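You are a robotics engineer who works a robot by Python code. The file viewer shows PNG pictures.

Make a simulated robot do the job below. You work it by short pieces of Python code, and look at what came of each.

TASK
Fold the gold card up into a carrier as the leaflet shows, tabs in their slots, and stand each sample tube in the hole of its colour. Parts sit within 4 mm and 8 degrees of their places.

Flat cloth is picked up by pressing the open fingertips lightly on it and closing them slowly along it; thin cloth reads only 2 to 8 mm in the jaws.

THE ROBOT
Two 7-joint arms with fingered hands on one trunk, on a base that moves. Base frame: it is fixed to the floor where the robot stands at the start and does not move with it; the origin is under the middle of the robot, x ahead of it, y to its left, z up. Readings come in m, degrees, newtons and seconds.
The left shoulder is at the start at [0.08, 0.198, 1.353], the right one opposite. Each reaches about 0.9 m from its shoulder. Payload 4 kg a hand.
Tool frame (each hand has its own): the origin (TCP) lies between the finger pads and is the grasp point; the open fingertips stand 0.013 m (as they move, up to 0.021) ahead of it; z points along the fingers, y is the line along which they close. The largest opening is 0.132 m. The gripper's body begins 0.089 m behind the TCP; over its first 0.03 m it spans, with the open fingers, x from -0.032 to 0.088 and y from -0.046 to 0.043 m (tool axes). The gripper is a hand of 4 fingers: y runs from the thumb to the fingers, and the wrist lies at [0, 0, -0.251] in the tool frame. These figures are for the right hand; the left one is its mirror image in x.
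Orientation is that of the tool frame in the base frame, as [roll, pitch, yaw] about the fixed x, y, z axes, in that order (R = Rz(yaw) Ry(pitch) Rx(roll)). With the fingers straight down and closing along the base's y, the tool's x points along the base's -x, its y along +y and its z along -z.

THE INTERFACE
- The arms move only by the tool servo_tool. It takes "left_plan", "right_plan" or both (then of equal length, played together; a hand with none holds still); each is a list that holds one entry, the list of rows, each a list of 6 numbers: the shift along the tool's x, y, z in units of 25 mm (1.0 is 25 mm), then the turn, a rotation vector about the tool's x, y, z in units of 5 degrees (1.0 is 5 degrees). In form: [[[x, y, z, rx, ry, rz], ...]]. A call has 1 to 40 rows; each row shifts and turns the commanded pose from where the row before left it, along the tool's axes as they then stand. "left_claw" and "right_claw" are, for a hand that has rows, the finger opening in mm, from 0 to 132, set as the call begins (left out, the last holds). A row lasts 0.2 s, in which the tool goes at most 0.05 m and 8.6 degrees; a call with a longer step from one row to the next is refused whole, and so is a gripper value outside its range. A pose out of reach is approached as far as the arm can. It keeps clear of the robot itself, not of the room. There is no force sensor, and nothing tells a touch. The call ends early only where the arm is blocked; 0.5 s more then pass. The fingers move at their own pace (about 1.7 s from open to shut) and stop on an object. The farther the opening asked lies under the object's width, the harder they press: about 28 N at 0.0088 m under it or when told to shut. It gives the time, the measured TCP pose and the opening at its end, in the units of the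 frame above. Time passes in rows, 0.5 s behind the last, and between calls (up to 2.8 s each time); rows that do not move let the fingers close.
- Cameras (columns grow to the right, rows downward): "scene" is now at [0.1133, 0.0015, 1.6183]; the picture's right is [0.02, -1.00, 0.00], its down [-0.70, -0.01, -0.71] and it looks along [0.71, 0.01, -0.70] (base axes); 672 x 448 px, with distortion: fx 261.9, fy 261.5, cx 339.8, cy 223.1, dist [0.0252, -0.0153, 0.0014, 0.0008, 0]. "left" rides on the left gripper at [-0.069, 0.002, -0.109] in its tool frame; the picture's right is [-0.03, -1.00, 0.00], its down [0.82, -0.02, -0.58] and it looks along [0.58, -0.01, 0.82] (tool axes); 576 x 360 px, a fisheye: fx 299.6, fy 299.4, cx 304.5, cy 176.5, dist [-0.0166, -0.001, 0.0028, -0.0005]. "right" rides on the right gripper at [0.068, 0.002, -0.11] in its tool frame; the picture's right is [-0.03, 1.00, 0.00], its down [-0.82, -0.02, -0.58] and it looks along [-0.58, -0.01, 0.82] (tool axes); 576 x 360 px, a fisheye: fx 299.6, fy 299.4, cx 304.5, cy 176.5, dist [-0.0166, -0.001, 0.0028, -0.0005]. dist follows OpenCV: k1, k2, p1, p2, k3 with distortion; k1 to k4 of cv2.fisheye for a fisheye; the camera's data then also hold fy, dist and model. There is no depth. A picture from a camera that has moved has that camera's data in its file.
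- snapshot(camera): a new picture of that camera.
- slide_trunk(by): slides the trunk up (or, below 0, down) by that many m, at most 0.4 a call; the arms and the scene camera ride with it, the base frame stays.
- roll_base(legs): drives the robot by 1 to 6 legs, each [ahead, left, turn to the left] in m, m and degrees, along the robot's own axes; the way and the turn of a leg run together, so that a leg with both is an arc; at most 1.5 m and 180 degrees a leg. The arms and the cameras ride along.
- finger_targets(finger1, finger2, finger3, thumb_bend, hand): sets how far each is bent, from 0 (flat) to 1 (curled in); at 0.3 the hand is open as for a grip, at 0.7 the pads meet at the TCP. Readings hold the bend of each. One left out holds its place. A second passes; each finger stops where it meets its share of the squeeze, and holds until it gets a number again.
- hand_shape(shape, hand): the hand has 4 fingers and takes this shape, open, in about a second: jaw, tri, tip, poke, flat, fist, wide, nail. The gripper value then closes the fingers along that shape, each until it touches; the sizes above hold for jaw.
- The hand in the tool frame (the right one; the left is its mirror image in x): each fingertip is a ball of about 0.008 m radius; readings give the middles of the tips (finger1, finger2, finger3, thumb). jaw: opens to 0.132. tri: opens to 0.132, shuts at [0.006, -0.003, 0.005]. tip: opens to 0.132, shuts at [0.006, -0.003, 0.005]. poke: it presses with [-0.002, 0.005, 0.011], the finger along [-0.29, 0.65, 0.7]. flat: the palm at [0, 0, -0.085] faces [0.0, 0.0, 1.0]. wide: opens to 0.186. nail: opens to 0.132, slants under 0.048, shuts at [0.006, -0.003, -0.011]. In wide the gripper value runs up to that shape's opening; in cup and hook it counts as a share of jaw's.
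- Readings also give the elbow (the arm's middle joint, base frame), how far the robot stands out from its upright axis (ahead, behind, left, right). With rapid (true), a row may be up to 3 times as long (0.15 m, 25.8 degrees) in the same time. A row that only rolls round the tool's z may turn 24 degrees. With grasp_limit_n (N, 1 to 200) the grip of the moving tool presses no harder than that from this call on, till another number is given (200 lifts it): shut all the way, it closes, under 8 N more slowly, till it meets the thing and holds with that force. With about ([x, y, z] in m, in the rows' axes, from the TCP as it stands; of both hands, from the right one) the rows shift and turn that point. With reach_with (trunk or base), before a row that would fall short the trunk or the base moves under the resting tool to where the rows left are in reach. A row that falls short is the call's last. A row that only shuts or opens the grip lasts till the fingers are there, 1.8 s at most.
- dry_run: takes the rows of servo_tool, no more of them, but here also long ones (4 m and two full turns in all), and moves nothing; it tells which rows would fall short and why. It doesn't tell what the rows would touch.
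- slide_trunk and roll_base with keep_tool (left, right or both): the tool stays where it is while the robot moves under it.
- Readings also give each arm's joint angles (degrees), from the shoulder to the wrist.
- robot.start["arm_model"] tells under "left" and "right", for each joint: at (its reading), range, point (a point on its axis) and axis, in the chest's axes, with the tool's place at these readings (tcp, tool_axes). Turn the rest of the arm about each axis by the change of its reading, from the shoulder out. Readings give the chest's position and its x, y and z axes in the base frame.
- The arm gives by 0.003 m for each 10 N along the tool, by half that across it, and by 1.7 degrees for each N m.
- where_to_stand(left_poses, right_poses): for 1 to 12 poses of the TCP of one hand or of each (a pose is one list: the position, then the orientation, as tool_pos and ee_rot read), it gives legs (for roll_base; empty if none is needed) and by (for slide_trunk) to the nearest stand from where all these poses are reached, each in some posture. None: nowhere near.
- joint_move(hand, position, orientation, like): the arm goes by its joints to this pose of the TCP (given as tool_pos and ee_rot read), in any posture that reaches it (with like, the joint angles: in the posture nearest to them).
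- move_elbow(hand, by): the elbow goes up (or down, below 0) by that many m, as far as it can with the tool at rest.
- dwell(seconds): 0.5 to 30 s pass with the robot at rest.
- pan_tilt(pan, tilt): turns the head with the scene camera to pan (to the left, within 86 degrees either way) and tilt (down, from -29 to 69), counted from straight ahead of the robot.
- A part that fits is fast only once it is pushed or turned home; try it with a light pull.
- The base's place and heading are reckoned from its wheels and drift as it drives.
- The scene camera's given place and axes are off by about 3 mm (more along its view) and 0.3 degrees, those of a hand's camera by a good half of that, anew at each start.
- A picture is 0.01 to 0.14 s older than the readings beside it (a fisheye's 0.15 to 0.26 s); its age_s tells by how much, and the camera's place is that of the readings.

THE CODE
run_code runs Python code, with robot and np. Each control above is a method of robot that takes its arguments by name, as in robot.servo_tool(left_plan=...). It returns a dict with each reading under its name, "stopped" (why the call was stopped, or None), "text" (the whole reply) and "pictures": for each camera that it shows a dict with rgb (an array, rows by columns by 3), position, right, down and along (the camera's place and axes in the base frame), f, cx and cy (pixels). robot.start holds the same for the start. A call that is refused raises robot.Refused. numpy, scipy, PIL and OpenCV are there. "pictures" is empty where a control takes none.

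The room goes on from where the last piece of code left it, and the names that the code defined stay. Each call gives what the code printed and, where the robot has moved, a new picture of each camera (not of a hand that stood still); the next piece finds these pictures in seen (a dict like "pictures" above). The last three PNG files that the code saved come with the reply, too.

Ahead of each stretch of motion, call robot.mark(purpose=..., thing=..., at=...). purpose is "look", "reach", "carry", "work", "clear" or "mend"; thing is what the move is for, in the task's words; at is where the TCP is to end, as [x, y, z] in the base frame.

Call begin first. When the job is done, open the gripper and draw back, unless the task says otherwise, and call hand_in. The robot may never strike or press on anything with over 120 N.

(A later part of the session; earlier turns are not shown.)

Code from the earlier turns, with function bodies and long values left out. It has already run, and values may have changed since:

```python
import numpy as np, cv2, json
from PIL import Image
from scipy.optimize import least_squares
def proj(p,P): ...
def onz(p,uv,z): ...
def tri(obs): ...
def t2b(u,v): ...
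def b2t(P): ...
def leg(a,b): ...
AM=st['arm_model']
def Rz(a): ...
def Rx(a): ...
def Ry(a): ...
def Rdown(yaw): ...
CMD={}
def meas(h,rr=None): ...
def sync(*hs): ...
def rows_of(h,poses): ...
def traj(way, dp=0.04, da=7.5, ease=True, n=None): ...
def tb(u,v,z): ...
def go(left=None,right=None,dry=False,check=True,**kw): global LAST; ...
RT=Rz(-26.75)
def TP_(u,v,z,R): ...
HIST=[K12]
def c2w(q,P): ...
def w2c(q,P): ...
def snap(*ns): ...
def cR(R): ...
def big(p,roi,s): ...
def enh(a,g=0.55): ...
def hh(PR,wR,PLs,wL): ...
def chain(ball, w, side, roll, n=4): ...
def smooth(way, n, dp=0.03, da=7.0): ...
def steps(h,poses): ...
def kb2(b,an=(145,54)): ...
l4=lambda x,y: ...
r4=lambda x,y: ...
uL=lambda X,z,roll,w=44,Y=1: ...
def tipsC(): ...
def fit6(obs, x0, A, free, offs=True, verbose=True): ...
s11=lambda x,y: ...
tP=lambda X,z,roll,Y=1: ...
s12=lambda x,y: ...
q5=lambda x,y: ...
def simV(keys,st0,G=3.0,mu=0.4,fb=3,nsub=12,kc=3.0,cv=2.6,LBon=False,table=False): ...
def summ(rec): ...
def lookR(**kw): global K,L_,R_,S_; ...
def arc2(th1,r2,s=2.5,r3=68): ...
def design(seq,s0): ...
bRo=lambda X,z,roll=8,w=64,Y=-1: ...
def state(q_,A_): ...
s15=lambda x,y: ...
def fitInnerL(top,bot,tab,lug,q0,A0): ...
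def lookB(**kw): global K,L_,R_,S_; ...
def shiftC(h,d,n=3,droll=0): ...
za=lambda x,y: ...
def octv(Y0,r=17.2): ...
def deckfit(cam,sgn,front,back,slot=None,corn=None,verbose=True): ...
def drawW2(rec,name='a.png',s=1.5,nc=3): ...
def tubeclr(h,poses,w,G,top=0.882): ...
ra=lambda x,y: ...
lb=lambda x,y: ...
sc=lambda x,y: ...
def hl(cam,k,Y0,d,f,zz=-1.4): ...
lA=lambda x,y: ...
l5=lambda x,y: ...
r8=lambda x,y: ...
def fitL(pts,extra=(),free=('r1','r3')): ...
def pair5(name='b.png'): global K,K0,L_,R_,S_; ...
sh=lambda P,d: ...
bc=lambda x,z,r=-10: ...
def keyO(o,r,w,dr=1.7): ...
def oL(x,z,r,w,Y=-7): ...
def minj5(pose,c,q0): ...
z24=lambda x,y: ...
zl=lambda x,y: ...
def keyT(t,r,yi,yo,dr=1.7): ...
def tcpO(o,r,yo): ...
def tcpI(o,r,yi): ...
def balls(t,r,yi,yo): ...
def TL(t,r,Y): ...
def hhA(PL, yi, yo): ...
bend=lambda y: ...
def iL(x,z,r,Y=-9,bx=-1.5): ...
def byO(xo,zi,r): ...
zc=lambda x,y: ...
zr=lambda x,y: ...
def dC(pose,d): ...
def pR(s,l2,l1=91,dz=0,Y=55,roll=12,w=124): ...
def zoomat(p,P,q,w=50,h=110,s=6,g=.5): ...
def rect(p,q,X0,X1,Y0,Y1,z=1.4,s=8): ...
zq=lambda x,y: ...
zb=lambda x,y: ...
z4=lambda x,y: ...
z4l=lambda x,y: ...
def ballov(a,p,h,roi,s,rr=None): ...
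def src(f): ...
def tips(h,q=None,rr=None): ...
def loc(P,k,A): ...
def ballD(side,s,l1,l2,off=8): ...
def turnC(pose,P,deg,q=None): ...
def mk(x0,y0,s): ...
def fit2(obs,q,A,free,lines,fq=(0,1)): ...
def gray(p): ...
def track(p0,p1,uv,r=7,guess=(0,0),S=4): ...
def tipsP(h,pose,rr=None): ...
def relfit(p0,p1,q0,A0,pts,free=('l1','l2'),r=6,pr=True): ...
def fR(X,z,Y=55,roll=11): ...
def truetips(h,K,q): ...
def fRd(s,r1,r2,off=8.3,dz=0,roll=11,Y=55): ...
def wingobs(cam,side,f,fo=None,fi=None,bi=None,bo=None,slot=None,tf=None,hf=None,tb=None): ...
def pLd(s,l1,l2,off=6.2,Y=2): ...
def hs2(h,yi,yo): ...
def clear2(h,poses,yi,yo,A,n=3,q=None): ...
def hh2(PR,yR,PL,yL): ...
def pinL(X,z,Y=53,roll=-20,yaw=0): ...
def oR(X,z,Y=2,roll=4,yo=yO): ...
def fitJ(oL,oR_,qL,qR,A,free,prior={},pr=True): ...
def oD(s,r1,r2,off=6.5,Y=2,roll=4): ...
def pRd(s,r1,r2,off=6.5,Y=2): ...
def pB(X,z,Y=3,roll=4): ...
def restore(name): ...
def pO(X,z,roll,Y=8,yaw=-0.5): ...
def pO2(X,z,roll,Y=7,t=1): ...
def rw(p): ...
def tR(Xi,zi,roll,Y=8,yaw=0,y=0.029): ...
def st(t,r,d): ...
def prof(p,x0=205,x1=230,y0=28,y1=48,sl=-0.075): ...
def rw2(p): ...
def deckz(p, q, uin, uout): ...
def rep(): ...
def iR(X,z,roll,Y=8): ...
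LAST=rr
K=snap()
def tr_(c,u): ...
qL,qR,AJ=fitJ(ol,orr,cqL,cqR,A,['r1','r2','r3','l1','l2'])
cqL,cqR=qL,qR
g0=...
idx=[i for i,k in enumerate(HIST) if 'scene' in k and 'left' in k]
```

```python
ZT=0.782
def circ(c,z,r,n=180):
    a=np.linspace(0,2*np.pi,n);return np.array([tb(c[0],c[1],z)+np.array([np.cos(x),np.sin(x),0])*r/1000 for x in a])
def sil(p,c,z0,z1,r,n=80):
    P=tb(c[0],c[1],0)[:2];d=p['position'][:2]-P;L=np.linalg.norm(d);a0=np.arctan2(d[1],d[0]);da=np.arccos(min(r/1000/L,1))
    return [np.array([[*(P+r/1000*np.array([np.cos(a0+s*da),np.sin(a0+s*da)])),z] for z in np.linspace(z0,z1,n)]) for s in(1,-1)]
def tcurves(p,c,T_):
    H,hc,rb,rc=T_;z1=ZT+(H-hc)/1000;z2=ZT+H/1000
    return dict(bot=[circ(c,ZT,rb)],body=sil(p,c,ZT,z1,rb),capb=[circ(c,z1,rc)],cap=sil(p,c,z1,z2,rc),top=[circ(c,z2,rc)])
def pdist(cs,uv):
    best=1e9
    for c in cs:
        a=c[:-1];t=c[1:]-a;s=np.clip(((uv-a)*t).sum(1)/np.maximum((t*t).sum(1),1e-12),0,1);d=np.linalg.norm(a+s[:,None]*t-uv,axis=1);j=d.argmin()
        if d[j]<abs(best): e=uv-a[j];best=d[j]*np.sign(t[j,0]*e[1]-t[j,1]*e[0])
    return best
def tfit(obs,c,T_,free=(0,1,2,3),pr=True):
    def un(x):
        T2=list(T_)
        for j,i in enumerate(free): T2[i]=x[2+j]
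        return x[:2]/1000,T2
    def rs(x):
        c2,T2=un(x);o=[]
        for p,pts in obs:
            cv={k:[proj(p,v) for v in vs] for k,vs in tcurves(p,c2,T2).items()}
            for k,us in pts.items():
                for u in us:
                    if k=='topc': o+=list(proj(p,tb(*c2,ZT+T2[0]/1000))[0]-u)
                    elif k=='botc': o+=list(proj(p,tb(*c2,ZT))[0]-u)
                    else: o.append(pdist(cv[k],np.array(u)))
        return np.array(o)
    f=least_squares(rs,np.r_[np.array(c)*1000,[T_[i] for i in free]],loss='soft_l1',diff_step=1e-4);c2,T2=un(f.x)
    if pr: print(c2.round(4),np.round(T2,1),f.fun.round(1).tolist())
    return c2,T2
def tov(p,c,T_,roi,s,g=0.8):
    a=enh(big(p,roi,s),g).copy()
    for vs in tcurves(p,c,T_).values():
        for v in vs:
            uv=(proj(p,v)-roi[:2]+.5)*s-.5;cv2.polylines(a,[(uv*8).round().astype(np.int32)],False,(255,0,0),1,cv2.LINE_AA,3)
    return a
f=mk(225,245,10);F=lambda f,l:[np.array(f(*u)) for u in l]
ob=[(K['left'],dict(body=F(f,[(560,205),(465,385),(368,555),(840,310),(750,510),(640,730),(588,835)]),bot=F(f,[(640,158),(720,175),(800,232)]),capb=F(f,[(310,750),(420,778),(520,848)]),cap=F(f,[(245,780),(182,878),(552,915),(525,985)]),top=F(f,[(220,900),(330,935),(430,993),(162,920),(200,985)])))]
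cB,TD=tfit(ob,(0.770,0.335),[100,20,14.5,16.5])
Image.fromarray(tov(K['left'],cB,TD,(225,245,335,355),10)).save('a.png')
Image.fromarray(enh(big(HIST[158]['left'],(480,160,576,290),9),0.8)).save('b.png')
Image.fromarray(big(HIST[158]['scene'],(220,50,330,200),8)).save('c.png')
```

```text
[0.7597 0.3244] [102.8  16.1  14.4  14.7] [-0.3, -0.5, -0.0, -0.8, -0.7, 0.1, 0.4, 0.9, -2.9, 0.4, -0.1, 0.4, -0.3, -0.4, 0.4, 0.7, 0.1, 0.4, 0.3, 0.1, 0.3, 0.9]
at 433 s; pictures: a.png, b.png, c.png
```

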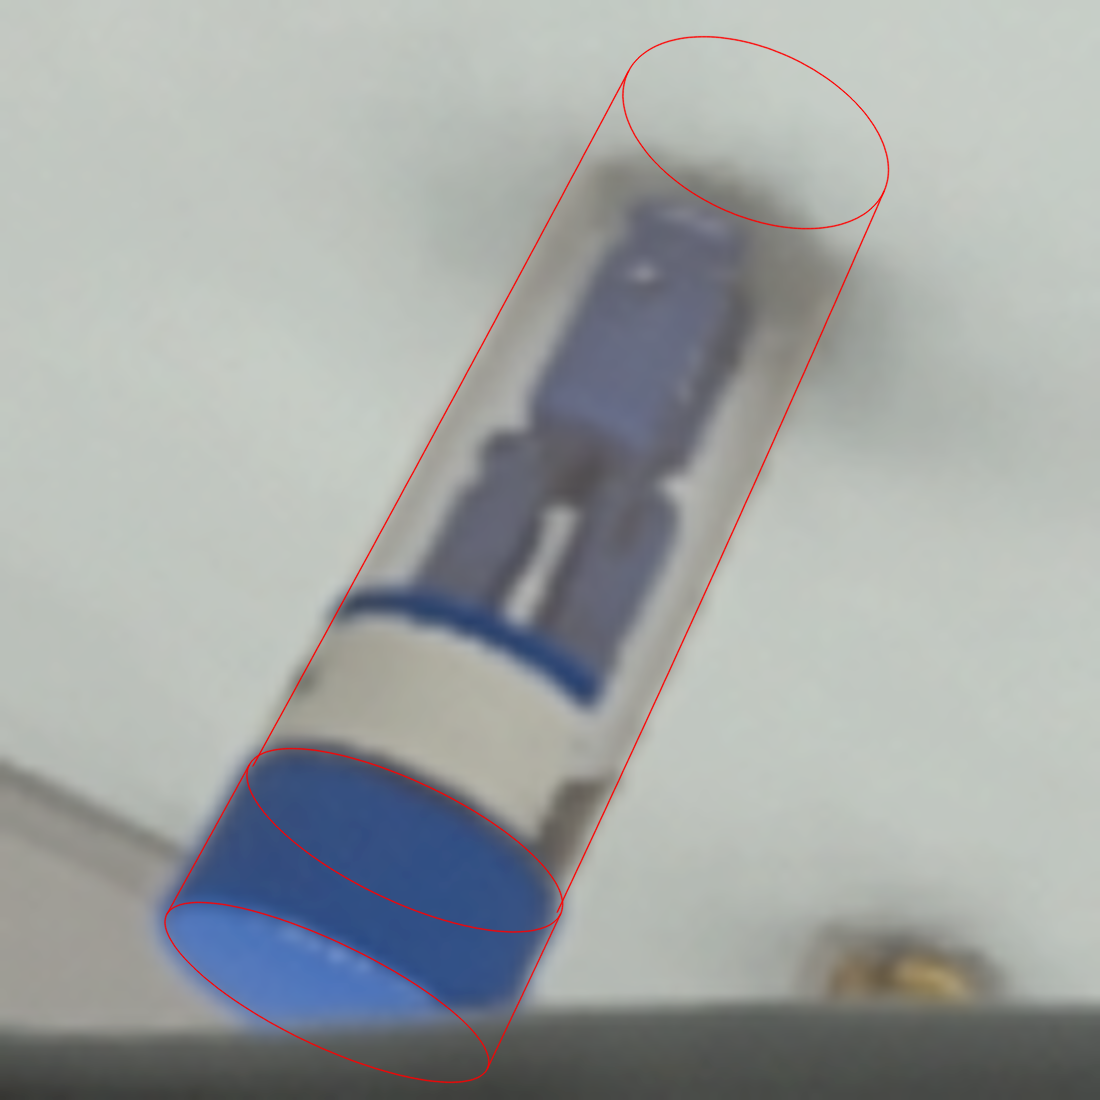

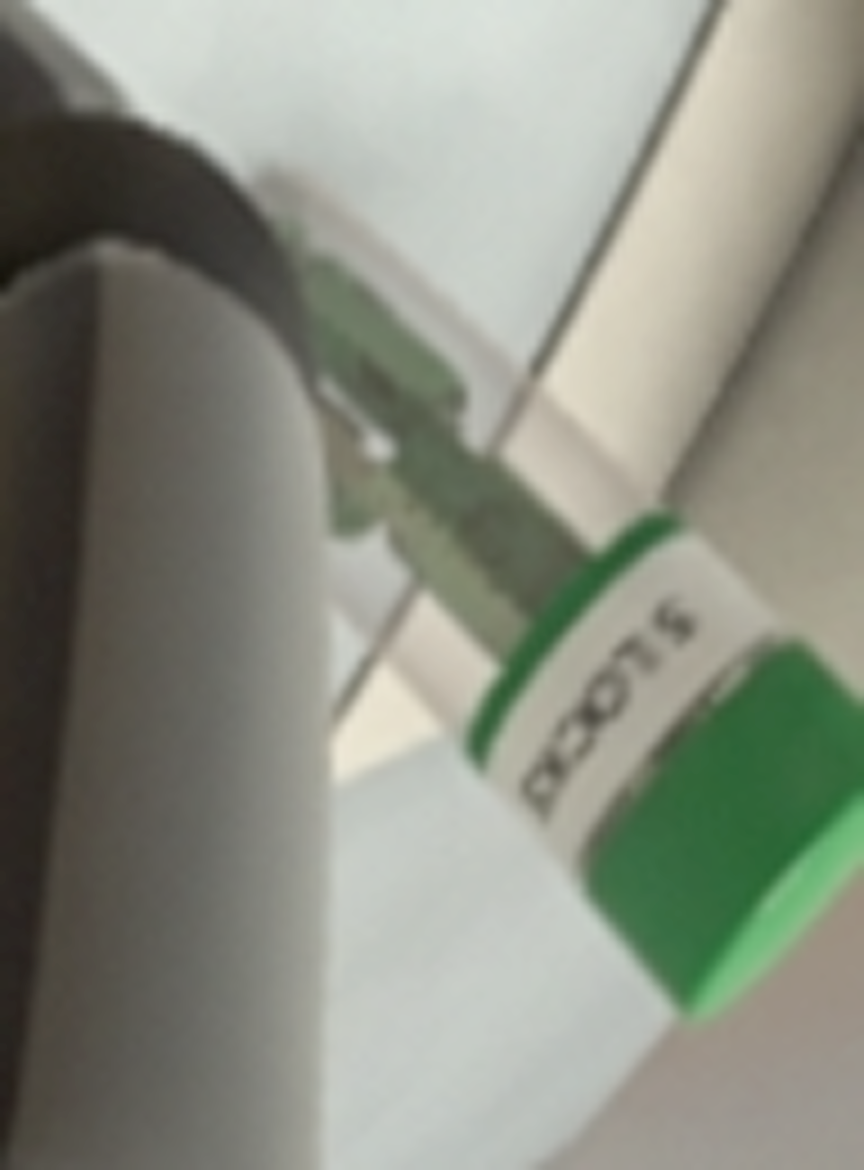

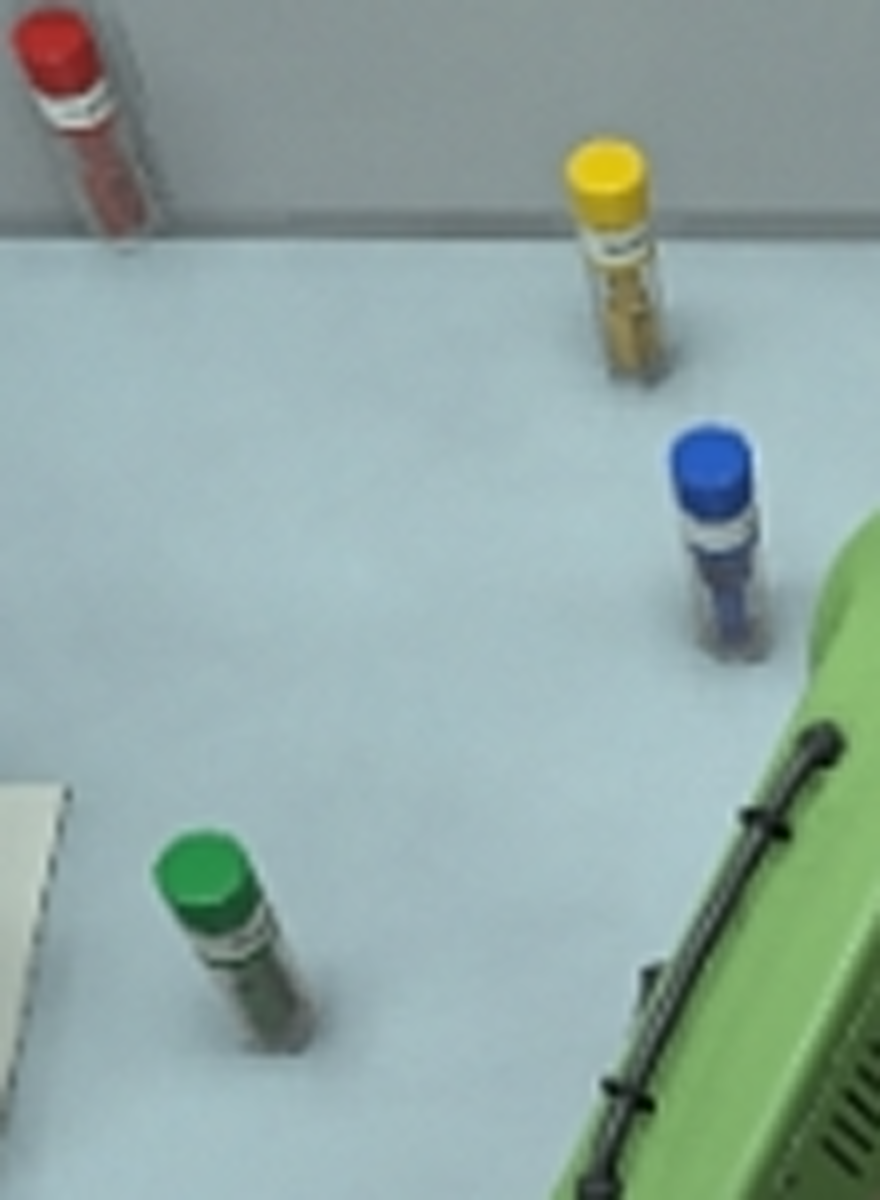

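```python
def ncirc(p,c,z,r,n=90):
    P=tb(c[0],c[1],z);d=p['position'][:2]-P[:2];a0=np.arctan2(d[1],d[0]);a=a0+np.linspace(-1.6,1.6,n);return P+np.c_[np.cos(a),np.sin(a),0*a]*r/1000
def tcurves(p,c,T_):
    H,hc,rb,rc=T_;z1=ZT+(H-hc)/1000;z2=ZT+H/1000
    return dict(bot=[ncirc(p,c,ZT,rb)],body=sil(p,c,ZT,z1,rb),capb=[ncirc(p,c,z1,rc)],cap=sil(p,c,z1,z2,rc),top=[circ(c,z2,rc)],topn=[ncirc(p,c,z2,rc)])
f=mk(225,245,10);s=mk(220,50,8);S158=HIST[158]['scene']
ob=[(K['left'],dict(body=F(f,[(560,205),(465,385),(368,555),(840,310),(750,510),(640,730),(588,835)]),bot=F(f,[(640,158),(720,175),(800,232)]),capb=F(f,[(310,750),(420,778),(520,848)]),cap=F(f,[(245,780),(182,878),(552,915),(525,985)]),topn=F(f,[(220,900),(330,935),(430,993)]),top=F(f,[(162,920),(200,985)])))]
cB,TD=tfit(ob,(0.770,0.335),[100,18,15,16])
Image.fromarray(tov(K['left'],cB,TD,(225,245,335,355),10)).save('a.png')
g=mk(480,160,9);L158=HIST[158]['left']
og=[(L158,dict(body=F(g,[(290,168),(420,278),(560,400),(730,575),(335,600),(410,690),(530,825)]),capb=F(g,[(610,835),(680,738),(760,660)]),cap=F(g,[(820,660),(860,703),(600,905),(670,998)]),topn=F(g,[(720,955),(780,870),(850,800)]),top=F(g,[(780,965),(850,890)])))]
cG,_=tfit(og,(0.597,0.142),TD,free=())
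cG2,TD2=tfit(og,(0.597,0.142),TD,free=(0,1))
Image.fromarray(tov(L158,cG,TD,(480,160,576,290),9)).save('b.png')
for n,u,b in(('green',(203,868),(281,1055)),('blue',(711,456),(737,662)),('yellow',(606,165),(640,386)),('red',(53,36),(125,252))):
    print(n,'top',b2t(onz(S158,np.array([s(*u)]),ZT+TD[0]/1000))[0].round(4),'foot near rim',b2t(onz(S158,np.array([s(*b)]),ZT))[0].round(4))
print('edge',b2t(onz(S158,np.array([s(125,238),s(700,240)]),ZT)).round(4))
```

```text
[0.7631 0.3487] [94.9 17.7 15.7 16.2] [-0.2, -0.4, 0.0, -1.1, -0.8, 0.0, 0.3, -0.1, -0.0, -0.3, -0.1, 0.4, -0.3, -0.4, 0.4, 0.7, 0.1, 0.4, 0.3, 0.1, 0.3, 0.9]
[0.5803 0.1506] [94.9 17.7 15.7 16.2] [5.0, -0.2, -1.1, -0.8, 0.5, 1.1, 1.0, -0.9, -0.5, -0.6, -1.0, -1.1, 0.4, 1.0, -0.9, -0.1, -0.5, 3.1, 3.3]
[0.5921 0.1442] [97.8 17.4 15.7 16.2] [1.2, 0.5, -0.4, -0.0, -0.3, 0.2, 0.2, -0.3, 0.2, 0.0, -0.3, -0.3, -0.5, 0.1, 0.3, 1.1, 0.7, 1.8, 2.0]
green top [0.5979 0.1407 0.8769] foot near rim [0.6002 0.1233 0.782 ]
blue top [0.7682 0.3415 0.8769] foot near rim [0.7704 0.3248 0.782 ]
yellow top [0.7149 0.5079 0.8769] foot near rim [0.7178 0.4885 0.782 ]
red top [0.4666 0.5868 0.8769] foot near rim [0.4662 0.573  0.782 ]
edge [[0.4647 0.5825 0.782 ]
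 [0.7403 0.5854 0.782 ]]
at 433 s; pictures: a.png, b.png
```

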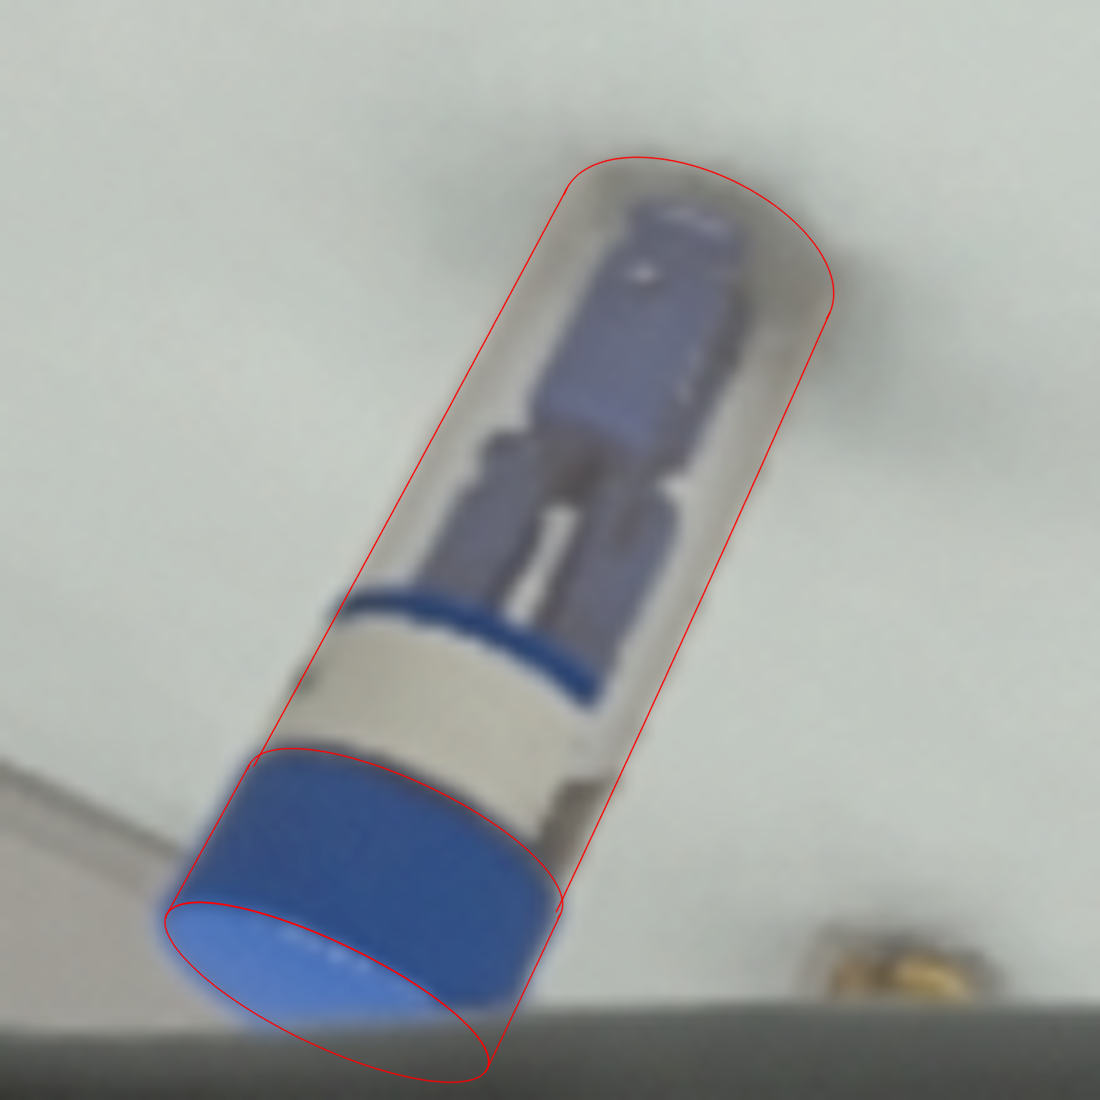

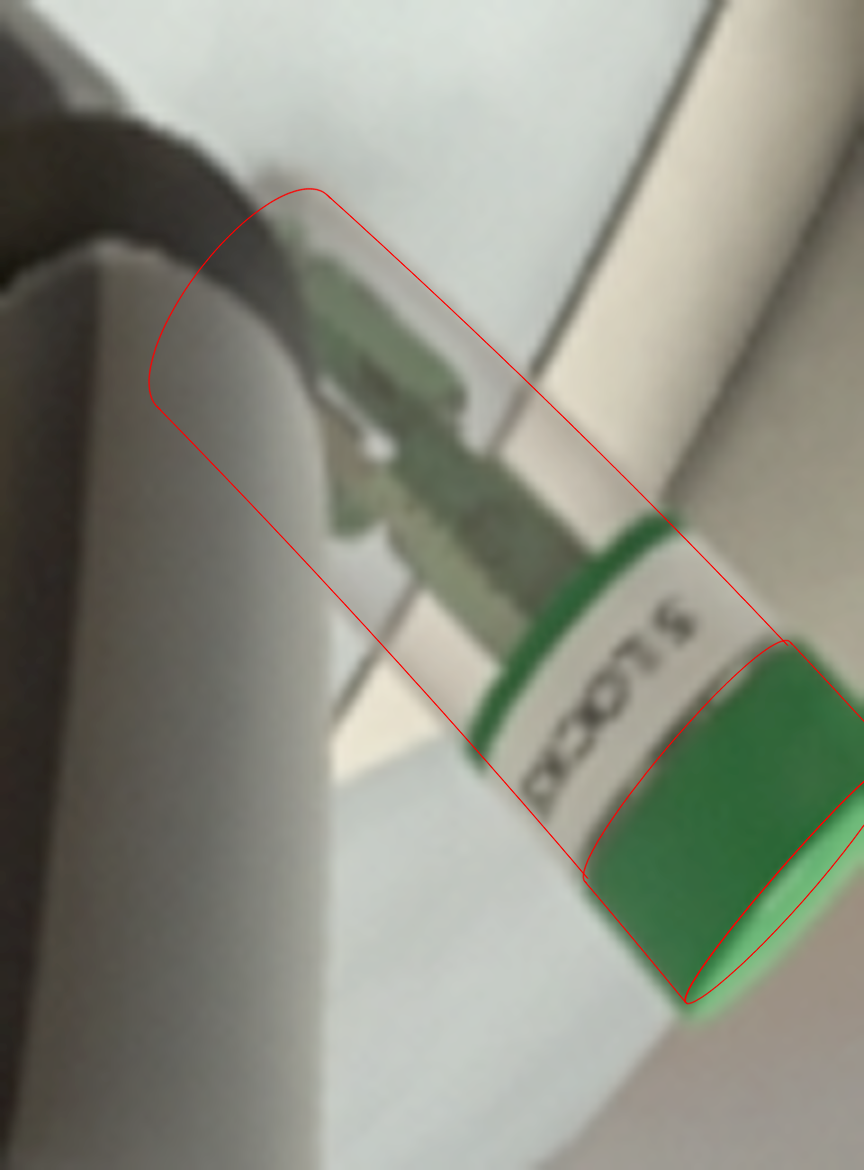

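```python
import types
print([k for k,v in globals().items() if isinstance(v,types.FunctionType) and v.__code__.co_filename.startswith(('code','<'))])
am=robot.start['arm_model'];print(am['left'])
print(LAST['text'])
```

```text
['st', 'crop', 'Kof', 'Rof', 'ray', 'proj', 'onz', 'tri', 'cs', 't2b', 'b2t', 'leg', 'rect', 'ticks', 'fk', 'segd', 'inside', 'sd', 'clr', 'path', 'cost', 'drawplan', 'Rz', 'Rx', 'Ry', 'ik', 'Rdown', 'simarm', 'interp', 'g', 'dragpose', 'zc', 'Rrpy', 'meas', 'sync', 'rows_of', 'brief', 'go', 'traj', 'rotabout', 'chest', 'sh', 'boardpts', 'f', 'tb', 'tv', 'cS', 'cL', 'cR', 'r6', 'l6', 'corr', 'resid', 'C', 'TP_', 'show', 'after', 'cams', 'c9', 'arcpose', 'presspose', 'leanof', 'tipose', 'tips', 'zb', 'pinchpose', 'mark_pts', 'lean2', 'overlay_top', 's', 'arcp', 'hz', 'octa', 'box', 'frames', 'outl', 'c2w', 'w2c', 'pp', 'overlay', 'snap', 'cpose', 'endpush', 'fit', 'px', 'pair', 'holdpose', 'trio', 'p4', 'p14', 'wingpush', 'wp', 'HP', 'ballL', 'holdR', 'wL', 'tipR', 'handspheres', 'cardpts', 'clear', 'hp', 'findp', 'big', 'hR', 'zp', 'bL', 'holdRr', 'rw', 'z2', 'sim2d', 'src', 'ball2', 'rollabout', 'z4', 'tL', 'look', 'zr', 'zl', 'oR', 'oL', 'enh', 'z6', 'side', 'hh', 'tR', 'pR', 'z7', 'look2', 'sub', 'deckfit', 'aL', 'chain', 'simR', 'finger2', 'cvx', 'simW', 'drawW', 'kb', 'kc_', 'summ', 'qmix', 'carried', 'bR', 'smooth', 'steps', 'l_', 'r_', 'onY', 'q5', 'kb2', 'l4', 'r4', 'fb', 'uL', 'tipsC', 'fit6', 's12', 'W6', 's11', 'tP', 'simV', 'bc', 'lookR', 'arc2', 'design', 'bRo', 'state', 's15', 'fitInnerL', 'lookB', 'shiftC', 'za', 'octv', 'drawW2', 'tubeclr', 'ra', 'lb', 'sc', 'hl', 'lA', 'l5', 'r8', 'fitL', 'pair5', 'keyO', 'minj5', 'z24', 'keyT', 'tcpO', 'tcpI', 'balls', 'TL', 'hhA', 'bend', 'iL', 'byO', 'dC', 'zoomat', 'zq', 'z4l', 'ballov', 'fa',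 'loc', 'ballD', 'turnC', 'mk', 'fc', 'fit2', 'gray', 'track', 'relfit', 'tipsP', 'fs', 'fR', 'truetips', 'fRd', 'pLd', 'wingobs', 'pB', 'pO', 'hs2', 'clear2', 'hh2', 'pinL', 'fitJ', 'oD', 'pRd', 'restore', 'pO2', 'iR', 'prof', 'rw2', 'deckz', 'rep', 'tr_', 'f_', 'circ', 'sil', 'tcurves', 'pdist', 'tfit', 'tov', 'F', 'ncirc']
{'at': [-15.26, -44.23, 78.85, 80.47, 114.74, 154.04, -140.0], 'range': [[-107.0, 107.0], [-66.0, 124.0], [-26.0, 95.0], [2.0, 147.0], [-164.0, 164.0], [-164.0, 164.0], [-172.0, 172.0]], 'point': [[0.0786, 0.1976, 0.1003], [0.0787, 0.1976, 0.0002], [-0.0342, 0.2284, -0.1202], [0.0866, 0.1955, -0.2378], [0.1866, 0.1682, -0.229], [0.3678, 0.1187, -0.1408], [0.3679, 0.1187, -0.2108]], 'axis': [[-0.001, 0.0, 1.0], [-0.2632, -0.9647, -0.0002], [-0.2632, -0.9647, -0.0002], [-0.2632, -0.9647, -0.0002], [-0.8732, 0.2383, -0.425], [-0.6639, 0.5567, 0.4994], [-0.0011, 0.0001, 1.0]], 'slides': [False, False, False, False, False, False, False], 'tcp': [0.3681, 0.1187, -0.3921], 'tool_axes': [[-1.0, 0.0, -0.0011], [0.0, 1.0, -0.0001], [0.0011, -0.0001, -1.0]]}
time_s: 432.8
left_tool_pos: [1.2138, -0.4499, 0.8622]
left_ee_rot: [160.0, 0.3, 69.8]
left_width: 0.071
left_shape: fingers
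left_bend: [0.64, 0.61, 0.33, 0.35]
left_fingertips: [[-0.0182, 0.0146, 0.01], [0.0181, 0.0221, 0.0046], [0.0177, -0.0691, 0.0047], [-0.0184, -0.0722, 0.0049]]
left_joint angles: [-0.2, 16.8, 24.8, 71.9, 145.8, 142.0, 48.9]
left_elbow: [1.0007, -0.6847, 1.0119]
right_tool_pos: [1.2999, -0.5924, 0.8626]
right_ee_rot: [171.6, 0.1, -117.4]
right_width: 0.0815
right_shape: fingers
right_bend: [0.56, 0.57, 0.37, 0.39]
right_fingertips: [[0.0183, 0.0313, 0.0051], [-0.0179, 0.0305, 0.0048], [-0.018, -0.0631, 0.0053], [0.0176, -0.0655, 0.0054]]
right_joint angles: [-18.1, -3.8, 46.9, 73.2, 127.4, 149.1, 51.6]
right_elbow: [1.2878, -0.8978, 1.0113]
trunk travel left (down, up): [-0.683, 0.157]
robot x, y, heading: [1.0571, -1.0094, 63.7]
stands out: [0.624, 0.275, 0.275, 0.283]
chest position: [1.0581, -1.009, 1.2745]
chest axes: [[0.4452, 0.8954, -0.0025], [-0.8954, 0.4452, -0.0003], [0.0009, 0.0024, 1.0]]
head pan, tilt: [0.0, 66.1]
at 433 s; pictures: none, as the robot has not moved
```

```python
K=snap()
from PIL import Image
p=K['scene']
print(type(p), p.keys() if hasattr(p,'keys') else dir(p))
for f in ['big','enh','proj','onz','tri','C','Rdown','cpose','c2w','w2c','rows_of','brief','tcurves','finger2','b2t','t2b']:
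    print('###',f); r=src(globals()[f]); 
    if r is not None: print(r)
Image.fromarray(big(p,(0,0,672,448),2)).save('s.png')
Image.fromarray(big(K['left'],(0,0,576,360),2)).save('l.png')
Image.fromarray(big(K['right'],(0,0,576,360),2)).save('r.png')
print(LAST['text'])
print(AM)
```

```text
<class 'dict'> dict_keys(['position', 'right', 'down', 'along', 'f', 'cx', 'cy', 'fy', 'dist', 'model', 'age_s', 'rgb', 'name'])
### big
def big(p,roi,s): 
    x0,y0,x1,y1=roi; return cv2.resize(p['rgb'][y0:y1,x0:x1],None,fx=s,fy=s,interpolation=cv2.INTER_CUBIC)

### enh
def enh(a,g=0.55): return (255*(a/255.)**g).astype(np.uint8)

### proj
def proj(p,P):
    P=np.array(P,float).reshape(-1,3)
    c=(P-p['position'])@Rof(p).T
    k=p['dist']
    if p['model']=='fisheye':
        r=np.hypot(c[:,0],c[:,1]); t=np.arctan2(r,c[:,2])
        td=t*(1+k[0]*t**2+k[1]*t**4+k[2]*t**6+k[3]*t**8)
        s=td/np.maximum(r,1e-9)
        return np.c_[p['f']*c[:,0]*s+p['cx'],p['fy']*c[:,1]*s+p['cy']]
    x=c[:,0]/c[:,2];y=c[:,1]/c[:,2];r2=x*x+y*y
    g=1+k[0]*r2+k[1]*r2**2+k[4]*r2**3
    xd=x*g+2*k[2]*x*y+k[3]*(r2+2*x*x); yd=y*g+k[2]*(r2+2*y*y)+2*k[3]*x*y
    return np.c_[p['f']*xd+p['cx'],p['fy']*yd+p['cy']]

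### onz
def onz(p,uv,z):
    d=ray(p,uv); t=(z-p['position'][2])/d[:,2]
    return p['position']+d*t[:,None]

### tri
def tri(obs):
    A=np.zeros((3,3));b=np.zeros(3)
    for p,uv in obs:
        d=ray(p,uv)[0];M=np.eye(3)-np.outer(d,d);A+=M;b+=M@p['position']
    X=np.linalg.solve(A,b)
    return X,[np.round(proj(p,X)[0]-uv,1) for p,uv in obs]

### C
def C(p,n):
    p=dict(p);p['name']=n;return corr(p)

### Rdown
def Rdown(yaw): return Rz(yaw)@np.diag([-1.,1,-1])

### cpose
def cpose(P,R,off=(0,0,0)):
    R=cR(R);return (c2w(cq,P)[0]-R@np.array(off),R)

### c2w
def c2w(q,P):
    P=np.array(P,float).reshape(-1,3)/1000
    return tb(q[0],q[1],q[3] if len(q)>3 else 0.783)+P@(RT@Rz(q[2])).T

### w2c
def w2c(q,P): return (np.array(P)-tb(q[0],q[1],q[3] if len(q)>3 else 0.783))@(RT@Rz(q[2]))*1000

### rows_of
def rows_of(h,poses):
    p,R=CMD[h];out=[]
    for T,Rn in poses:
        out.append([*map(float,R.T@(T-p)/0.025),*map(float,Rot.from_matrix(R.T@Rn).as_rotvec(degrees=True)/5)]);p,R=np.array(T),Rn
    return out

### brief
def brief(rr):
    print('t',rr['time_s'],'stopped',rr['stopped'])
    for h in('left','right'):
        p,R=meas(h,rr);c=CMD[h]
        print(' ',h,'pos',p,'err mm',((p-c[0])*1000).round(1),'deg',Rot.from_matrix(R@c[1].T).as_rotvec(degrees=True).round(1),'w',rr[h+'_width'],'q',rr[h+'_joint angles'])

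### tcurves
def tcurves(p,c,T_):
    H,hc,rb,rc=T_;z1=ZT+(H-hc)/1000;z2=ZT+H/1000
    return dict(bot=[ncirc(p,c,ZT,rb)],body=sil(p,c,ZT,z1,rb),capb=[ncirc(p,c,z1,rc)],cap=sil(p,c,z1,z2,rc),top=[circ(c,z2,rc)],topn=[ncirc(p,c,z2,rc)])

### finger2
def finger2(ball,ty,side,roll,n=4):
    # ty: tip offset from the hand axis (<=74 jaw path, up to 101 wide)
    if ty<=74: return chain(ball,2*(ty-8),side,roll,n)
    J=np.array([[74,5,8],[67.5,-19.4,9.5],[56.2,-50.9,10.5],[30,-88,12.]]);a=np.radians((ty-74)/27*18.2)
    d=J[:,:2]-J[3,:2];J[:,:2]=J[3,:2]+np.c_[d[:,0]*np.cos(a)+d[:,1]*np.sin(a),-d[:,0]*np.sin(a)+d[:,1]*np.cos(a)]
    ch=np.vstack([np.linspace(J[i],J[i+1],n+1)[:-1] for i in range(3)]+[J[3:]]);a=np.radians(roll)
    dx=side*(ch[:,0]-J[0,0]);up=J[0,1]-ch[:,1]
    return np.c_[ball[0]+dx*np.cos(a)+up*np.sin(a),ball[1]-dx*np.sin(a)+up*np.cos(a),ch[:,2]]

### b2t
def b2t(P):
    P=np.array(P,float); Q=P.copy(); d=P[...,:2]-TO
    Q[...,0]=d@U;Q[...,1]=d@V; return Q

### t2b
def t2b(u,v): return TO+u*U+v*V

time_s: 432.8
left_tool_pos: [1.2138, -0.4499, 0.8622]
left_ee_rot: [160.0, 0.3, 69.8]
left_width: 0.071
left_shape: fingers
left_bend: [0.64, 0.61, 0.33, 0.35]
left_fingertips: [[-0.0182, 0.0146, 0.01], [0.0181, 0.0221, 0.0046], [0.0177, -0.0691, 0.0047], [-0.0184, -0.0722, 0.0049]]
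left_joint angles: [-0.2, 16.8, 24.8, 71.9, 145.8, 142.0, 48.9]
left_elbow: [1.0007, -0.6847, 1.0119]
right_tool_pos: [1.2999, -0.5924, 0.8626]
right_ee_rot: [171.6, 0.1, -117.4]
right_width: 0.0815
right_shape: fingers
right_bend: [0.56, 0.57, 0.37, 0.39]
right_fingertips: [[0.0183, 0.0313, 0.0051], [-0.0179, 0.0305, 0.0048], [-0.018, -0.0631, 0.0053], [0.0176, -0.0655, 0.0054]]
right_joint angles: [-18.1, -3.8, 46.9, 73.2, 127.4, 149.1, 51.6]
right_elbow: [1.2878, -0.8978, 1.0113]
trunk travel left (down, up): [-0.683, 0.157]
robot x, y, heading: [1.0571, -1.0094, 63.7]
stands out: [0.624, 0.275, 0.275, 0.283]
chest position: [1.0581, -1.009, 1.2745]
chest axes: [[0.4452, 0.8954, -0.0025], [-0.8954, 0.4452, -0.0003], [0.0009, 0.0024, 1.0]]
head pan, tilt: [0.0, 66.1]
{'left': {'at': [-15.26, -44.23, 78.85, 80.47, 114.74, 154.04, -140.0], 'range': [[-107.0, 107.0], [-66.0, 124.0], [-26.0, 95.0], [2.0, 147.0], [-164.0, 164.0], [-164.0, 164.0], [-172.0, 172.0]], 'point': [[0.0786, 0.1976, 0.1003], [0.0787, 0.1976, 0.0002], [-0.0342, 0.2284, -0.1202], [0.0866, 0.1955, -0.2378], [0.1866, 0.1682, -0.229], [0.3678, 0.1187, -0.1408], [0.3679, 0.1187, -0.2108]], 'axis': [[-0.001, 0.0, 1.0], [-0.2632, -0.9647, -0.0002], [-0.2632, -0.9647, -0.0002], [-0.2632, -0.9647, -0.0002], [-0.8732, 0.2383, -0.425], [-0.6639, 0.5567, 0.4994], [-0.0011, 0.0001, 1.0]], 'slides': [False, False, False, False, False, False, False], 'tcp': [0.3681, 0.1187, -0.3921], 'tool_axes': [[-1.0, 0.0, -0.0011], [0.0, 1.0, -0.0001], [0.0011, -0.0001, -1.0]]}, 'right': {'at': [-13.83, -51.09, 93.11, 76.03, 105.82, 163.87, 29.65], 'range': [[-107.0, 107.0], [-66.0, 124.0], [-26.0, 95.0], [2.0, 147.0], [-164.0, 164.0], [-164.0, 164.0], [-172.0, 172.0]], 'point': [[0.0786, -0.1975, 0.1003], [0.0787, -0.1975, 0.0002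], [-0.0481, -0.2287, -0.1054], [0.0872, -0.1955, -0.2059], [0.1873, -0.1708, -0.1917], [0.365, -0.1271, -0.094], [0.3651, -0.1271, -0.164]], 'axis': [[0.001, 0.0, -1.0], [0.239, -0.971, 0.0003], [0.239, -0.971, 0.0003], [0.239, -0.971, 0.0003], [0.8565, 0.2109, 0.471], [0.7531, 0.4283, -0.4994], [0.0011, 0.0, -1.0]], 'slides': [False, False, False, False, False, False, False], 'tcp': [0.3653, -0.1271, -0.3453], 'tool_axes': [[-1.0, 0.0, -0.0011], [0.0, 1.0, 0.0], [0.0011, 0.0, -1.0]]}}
at 433 s; pictures: s.png, l.png, r.png
```

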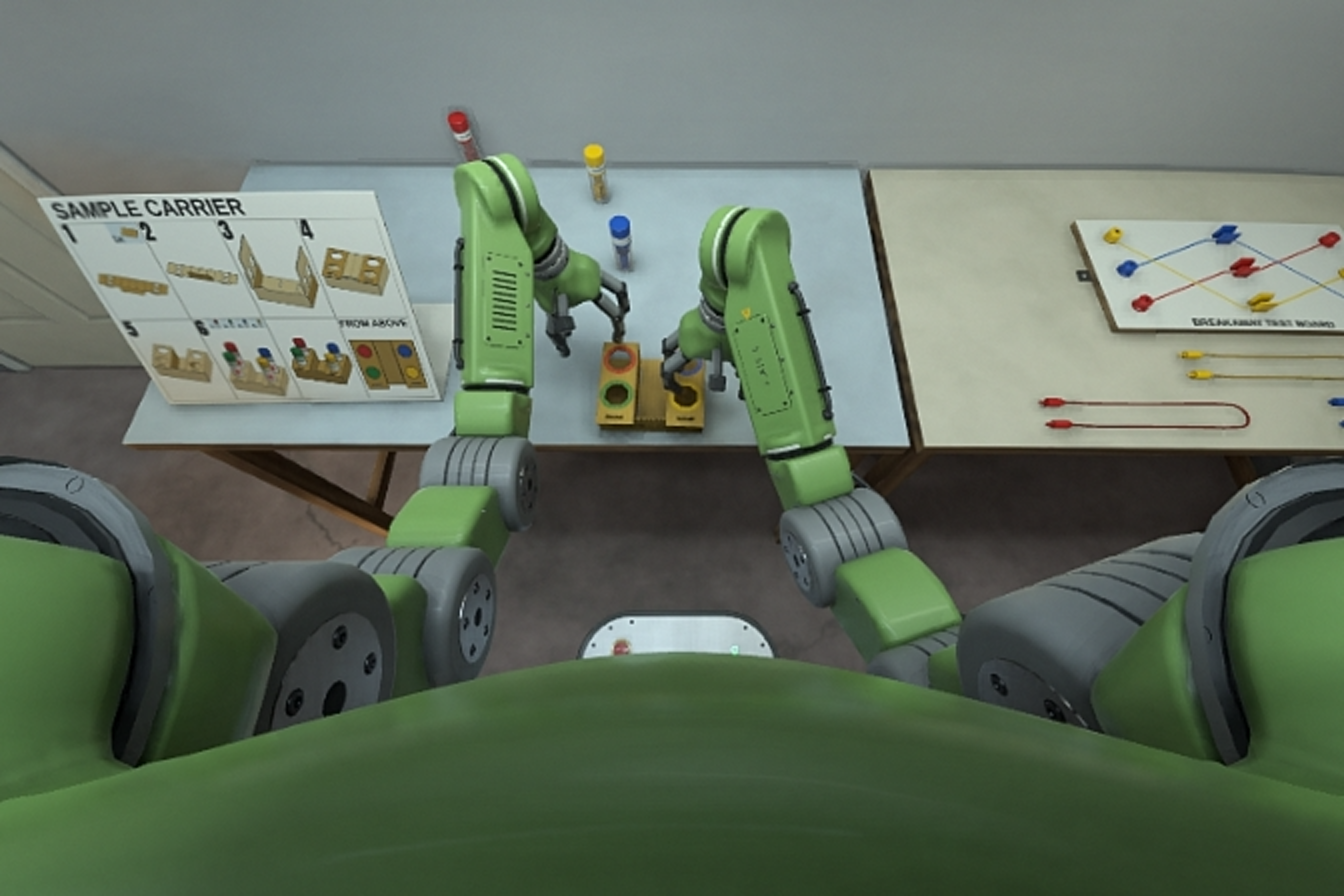

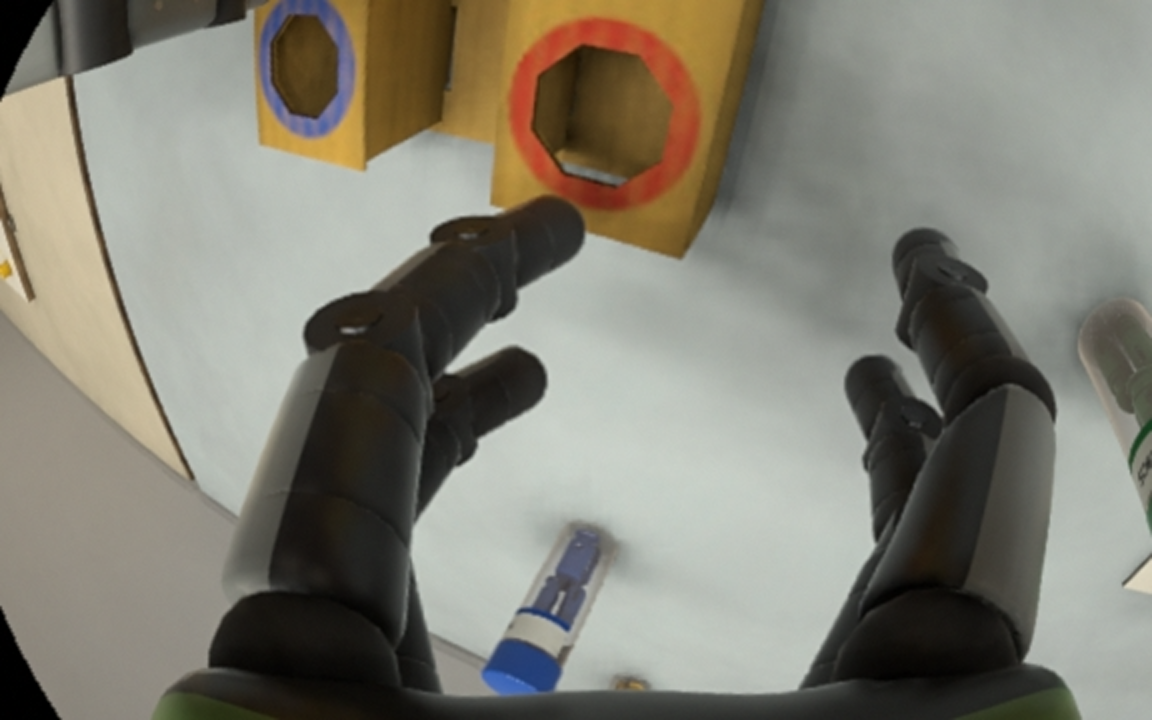

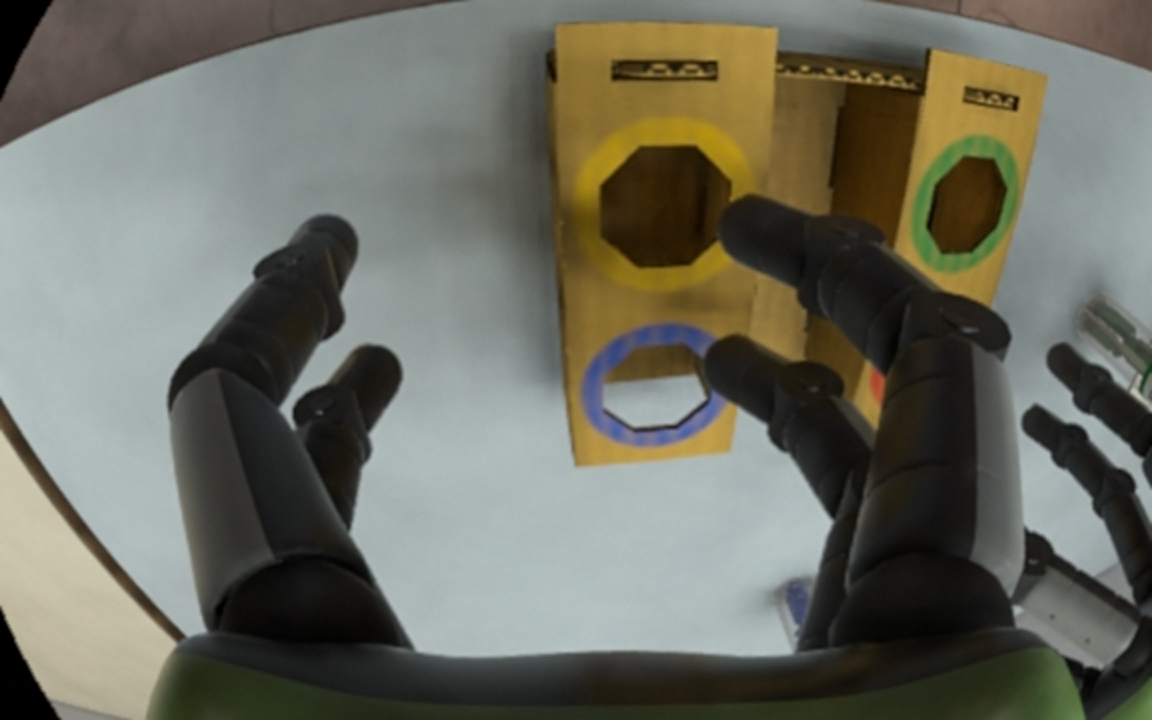

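```python
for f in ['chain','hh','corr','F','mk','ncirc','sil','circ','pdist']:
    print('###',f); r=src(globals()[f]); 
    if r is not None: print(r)
def TG(c,zm,pit,yaw,h,xo=0.,back=0.):
    # pose that puts tool point (xo,0,5mm) on the tube axis c=(u,v) at zm mm over the table; back: mm drawn back along tool z
    R=RT@Rz(yaw)@Rx(pit)@Rdown(-90 if h=='left' else 90)
    return (tb(c[0],c[1],ZT+zm/1000)-R@np.array([xo,0,5+back])/1000,R)
print(chain((0,0),19,1,0).round(1))
print('L',b2t(CMD['left'][0]),'R',b2t(CMD['right'][0]))
for nm_,X,Y in(('blue',51,30.5),('yellow',51,-28),('red',-51,30.5),('green',-51,-28)):
    print(nm_,b2t(c2w(cqL,(X,Y,47))[0]).round(4),b2t(c2w(cqR,(X,Y,47))[0]).round(4))
BL=np.array([0.763,0.349])
pre=TG(BL,83,25,-8,'left',back=65);gr=TG(BL,83,25,-8,'left')
T,R=CMD['left']
up=(T+np.array([0,0,0.035])+RT@np.array([0.005,0.02,0]),RT@Rx(4)@Ry(-15*np.sign(1))@Rdown(-90))
print((RT.T@R).round(2));print((RT.T@up[1]).round(2))
```

```text
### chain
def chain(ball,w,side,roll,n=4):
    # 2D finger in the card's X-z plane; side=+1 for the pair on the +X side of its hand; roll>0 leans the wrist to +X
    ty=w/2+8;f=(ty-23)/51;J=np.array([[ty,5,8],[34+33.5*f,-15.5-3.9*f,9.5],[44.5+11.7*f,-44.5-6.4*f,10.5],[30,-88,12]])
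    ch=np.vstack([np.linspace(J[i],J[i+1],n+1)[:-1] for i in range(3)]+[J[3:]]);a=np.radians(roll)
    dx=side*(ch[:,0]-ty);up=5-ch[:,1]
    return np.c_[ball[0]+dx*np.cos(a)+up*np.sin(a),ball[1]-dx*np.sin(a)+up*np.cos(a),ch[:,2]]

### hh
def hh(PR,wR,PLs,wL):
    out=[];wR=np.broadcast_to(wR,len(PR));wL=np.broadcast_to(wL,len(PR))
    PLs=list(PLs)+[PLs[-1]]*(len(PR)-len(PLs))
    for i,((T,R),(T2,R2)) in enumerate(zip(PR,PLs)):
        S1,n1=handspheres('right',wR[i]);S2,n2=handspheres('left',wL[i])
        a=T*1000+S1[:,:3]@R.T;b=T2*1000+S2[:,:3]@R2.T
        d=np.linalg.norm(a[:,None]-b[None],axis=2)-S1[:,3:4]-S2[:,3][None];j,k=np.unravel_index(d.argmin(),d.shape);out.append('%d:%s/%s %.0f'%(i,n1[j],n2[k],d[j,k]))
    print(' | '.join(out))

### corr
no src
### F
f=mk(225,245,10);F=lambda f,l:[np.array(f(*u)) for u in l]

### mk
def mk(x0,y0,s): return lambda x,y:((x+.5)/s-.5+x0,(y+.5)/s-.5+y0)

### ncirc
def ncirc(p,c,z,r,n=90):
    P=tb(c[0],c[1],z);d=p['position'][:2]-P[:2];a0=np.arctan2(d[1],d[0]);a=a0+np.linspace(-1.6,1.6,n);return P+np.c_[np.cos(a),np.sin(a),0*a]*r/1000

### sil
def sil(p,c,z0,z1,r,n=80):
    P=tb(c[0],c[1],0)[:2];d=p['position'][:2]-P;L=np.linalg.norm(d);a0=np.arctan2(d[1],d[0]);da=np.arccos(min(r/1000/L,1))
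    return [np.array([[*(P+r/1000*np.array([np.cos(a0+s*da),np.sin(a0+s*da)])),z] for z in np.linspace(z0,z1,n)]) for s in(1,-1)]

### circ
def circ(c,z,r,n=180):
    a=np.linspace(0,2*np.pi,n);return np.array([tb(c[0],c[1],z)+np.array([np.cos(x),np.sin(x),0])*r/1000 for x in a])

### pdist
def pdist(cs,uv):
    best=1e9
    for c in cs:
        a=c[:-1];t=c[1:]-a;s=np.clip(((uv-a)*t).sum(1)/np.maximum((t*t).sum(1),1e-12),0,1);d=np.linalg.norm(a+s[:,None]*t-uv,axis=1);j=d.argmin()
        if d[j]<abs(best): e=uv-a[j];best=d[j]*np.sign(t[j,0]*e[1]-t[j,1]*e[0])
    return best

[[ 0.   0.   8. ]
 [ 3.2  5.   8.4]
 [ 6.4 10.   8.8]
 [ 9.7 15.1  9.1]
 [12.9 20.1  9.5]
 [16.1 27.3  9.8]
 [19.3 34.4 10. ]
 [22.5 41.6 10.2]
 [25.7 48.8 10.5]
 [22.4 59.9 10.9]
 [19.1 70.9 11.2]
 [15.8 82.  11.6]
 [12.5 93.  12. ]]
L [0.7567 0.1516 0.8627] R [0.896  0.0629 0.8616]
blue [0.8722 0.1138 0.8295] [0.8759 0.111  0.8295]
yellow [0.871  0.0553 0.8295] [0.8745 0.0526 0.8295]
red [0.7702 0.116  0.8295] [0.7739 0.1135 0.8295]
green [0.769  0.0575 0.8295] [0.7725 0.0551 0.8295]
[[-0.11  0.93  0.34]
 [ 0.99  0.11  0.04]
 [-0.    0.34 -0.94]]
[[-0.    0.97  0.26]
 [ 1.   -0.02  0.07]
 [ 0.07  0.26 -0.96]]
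at 433 s; pictures: none, as the robot has not moved
```

```python
GR=np.array([0.595,0.143])
PL_=smooth([CMD['left'],(up[0]+np.array([0,0,0.005]),up[1]),pre],9,dp=0.035)
TR,RR=CMD['right']
rp=TP_(1.04,0.14,0.915,Rdown(90))
PR_=smooth([CMD['right'],(TR+np.array([0,0,0.035])+RT@np.array([0.02,0.01,0]),RR),rp],9,dp=0.035)
steps('left',PL_);steps('right',PR_)
hh(PR_,80,PL_,80)
tubeclr('left',PL_,80,GR);tubeclr('left',PL_,80,BL)
go(left=PL_+traj([pre,gr],dp=0.02),right=PR_,dry=True)
HB=b2t(c2w(cqL,(51,30.5,47))[0])[:2]
ins=TG(HB,84.2,25,-20,'left');ov=TG(HB,84.2+60,25,-20,'left')
full=PL_+traj([pre,gr],dp=0.02)+smooth([gr,TG(BL+(0.02,-0.04),130,25,-10,'left'),ov],9)+traj([ov,ins],dp=0.02)
go(left=full,dry=True)
hh([rp]*3,80,[ov,ins,ins],[20,20,60])
```

```text
left mm [14, 25, 17, 19, 22, 25, 28, 31, 17] deg [2.4, 4.9, 4.2, 4.2, 4.2, 4.2, 4.2, 4.2, 2.1]
right mm [13, 24, 17, 19, 21, 23, 26, 28, 15] deg [0.0, 0.0, 0.9, 1.3, 1.3, 1.3, 1.3, 1.3, 0.7]
0:f2.4/f1.1 57 | 1:f2.4/f1.2 65 | 2:f2.4/f1.3 76 | 3:f2.5/f1.4 91 | 4:f2.5/f1.4 110 | 5:f2.8/f1.8 131 | 6:f2.8/f1.8 156 | 7:wrist/wrist 177 | 8:wrist/wrist 185
['f3.8 78', 'th.6 88', 'th.4 94', 'th.4 102', 'th.4 112', 'th.4 125', 'th.4 143', 'th.6 164', 'cam 167']
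['f2.1 151', 'f3.0 146', 'f3.0 130', 'f3.0 113', 'f3.0 95', 'f3.0 76', 'f3.0 60', 'f3.0 51', 'th.0 51']
every row is in reach
left fingertips at the last pose, as now bent (base frame): [[1.311, -0.298, 0.852], [1.336, -0.278, 0.872], [1.26, -0.225, 0.872], [1.239, -0.25, 0.857]]
right fingertips at the last pose, as now bent (base frame): [[1.428, -0.59, 0.909], [1.445, -0.559, 0.909], [1.528, -0.6, 0.909], [1.514, -0.634, 0.909]]
left hand would fall short: row 23 (row 23: the arm would meet the other arm; short by 0.007 m and 0.0 degrees; another posture of the arm reaches the last pose; with reach_with the robot looks for a place from which the rows are in reach)
left fingertips at the last pose, as now bent (base frame): [[1.299, -0.557, 0.854], [1.327, -0.543, 0.873], [1.264, -0.476, 0.873], [1.238, -0.496, 0.858]]
0:f1.8/f2.7 63 | 1:f1.4/f2.8 64 | 2:f1.4/f2.8 61
at 433 s; pictures: scene
```

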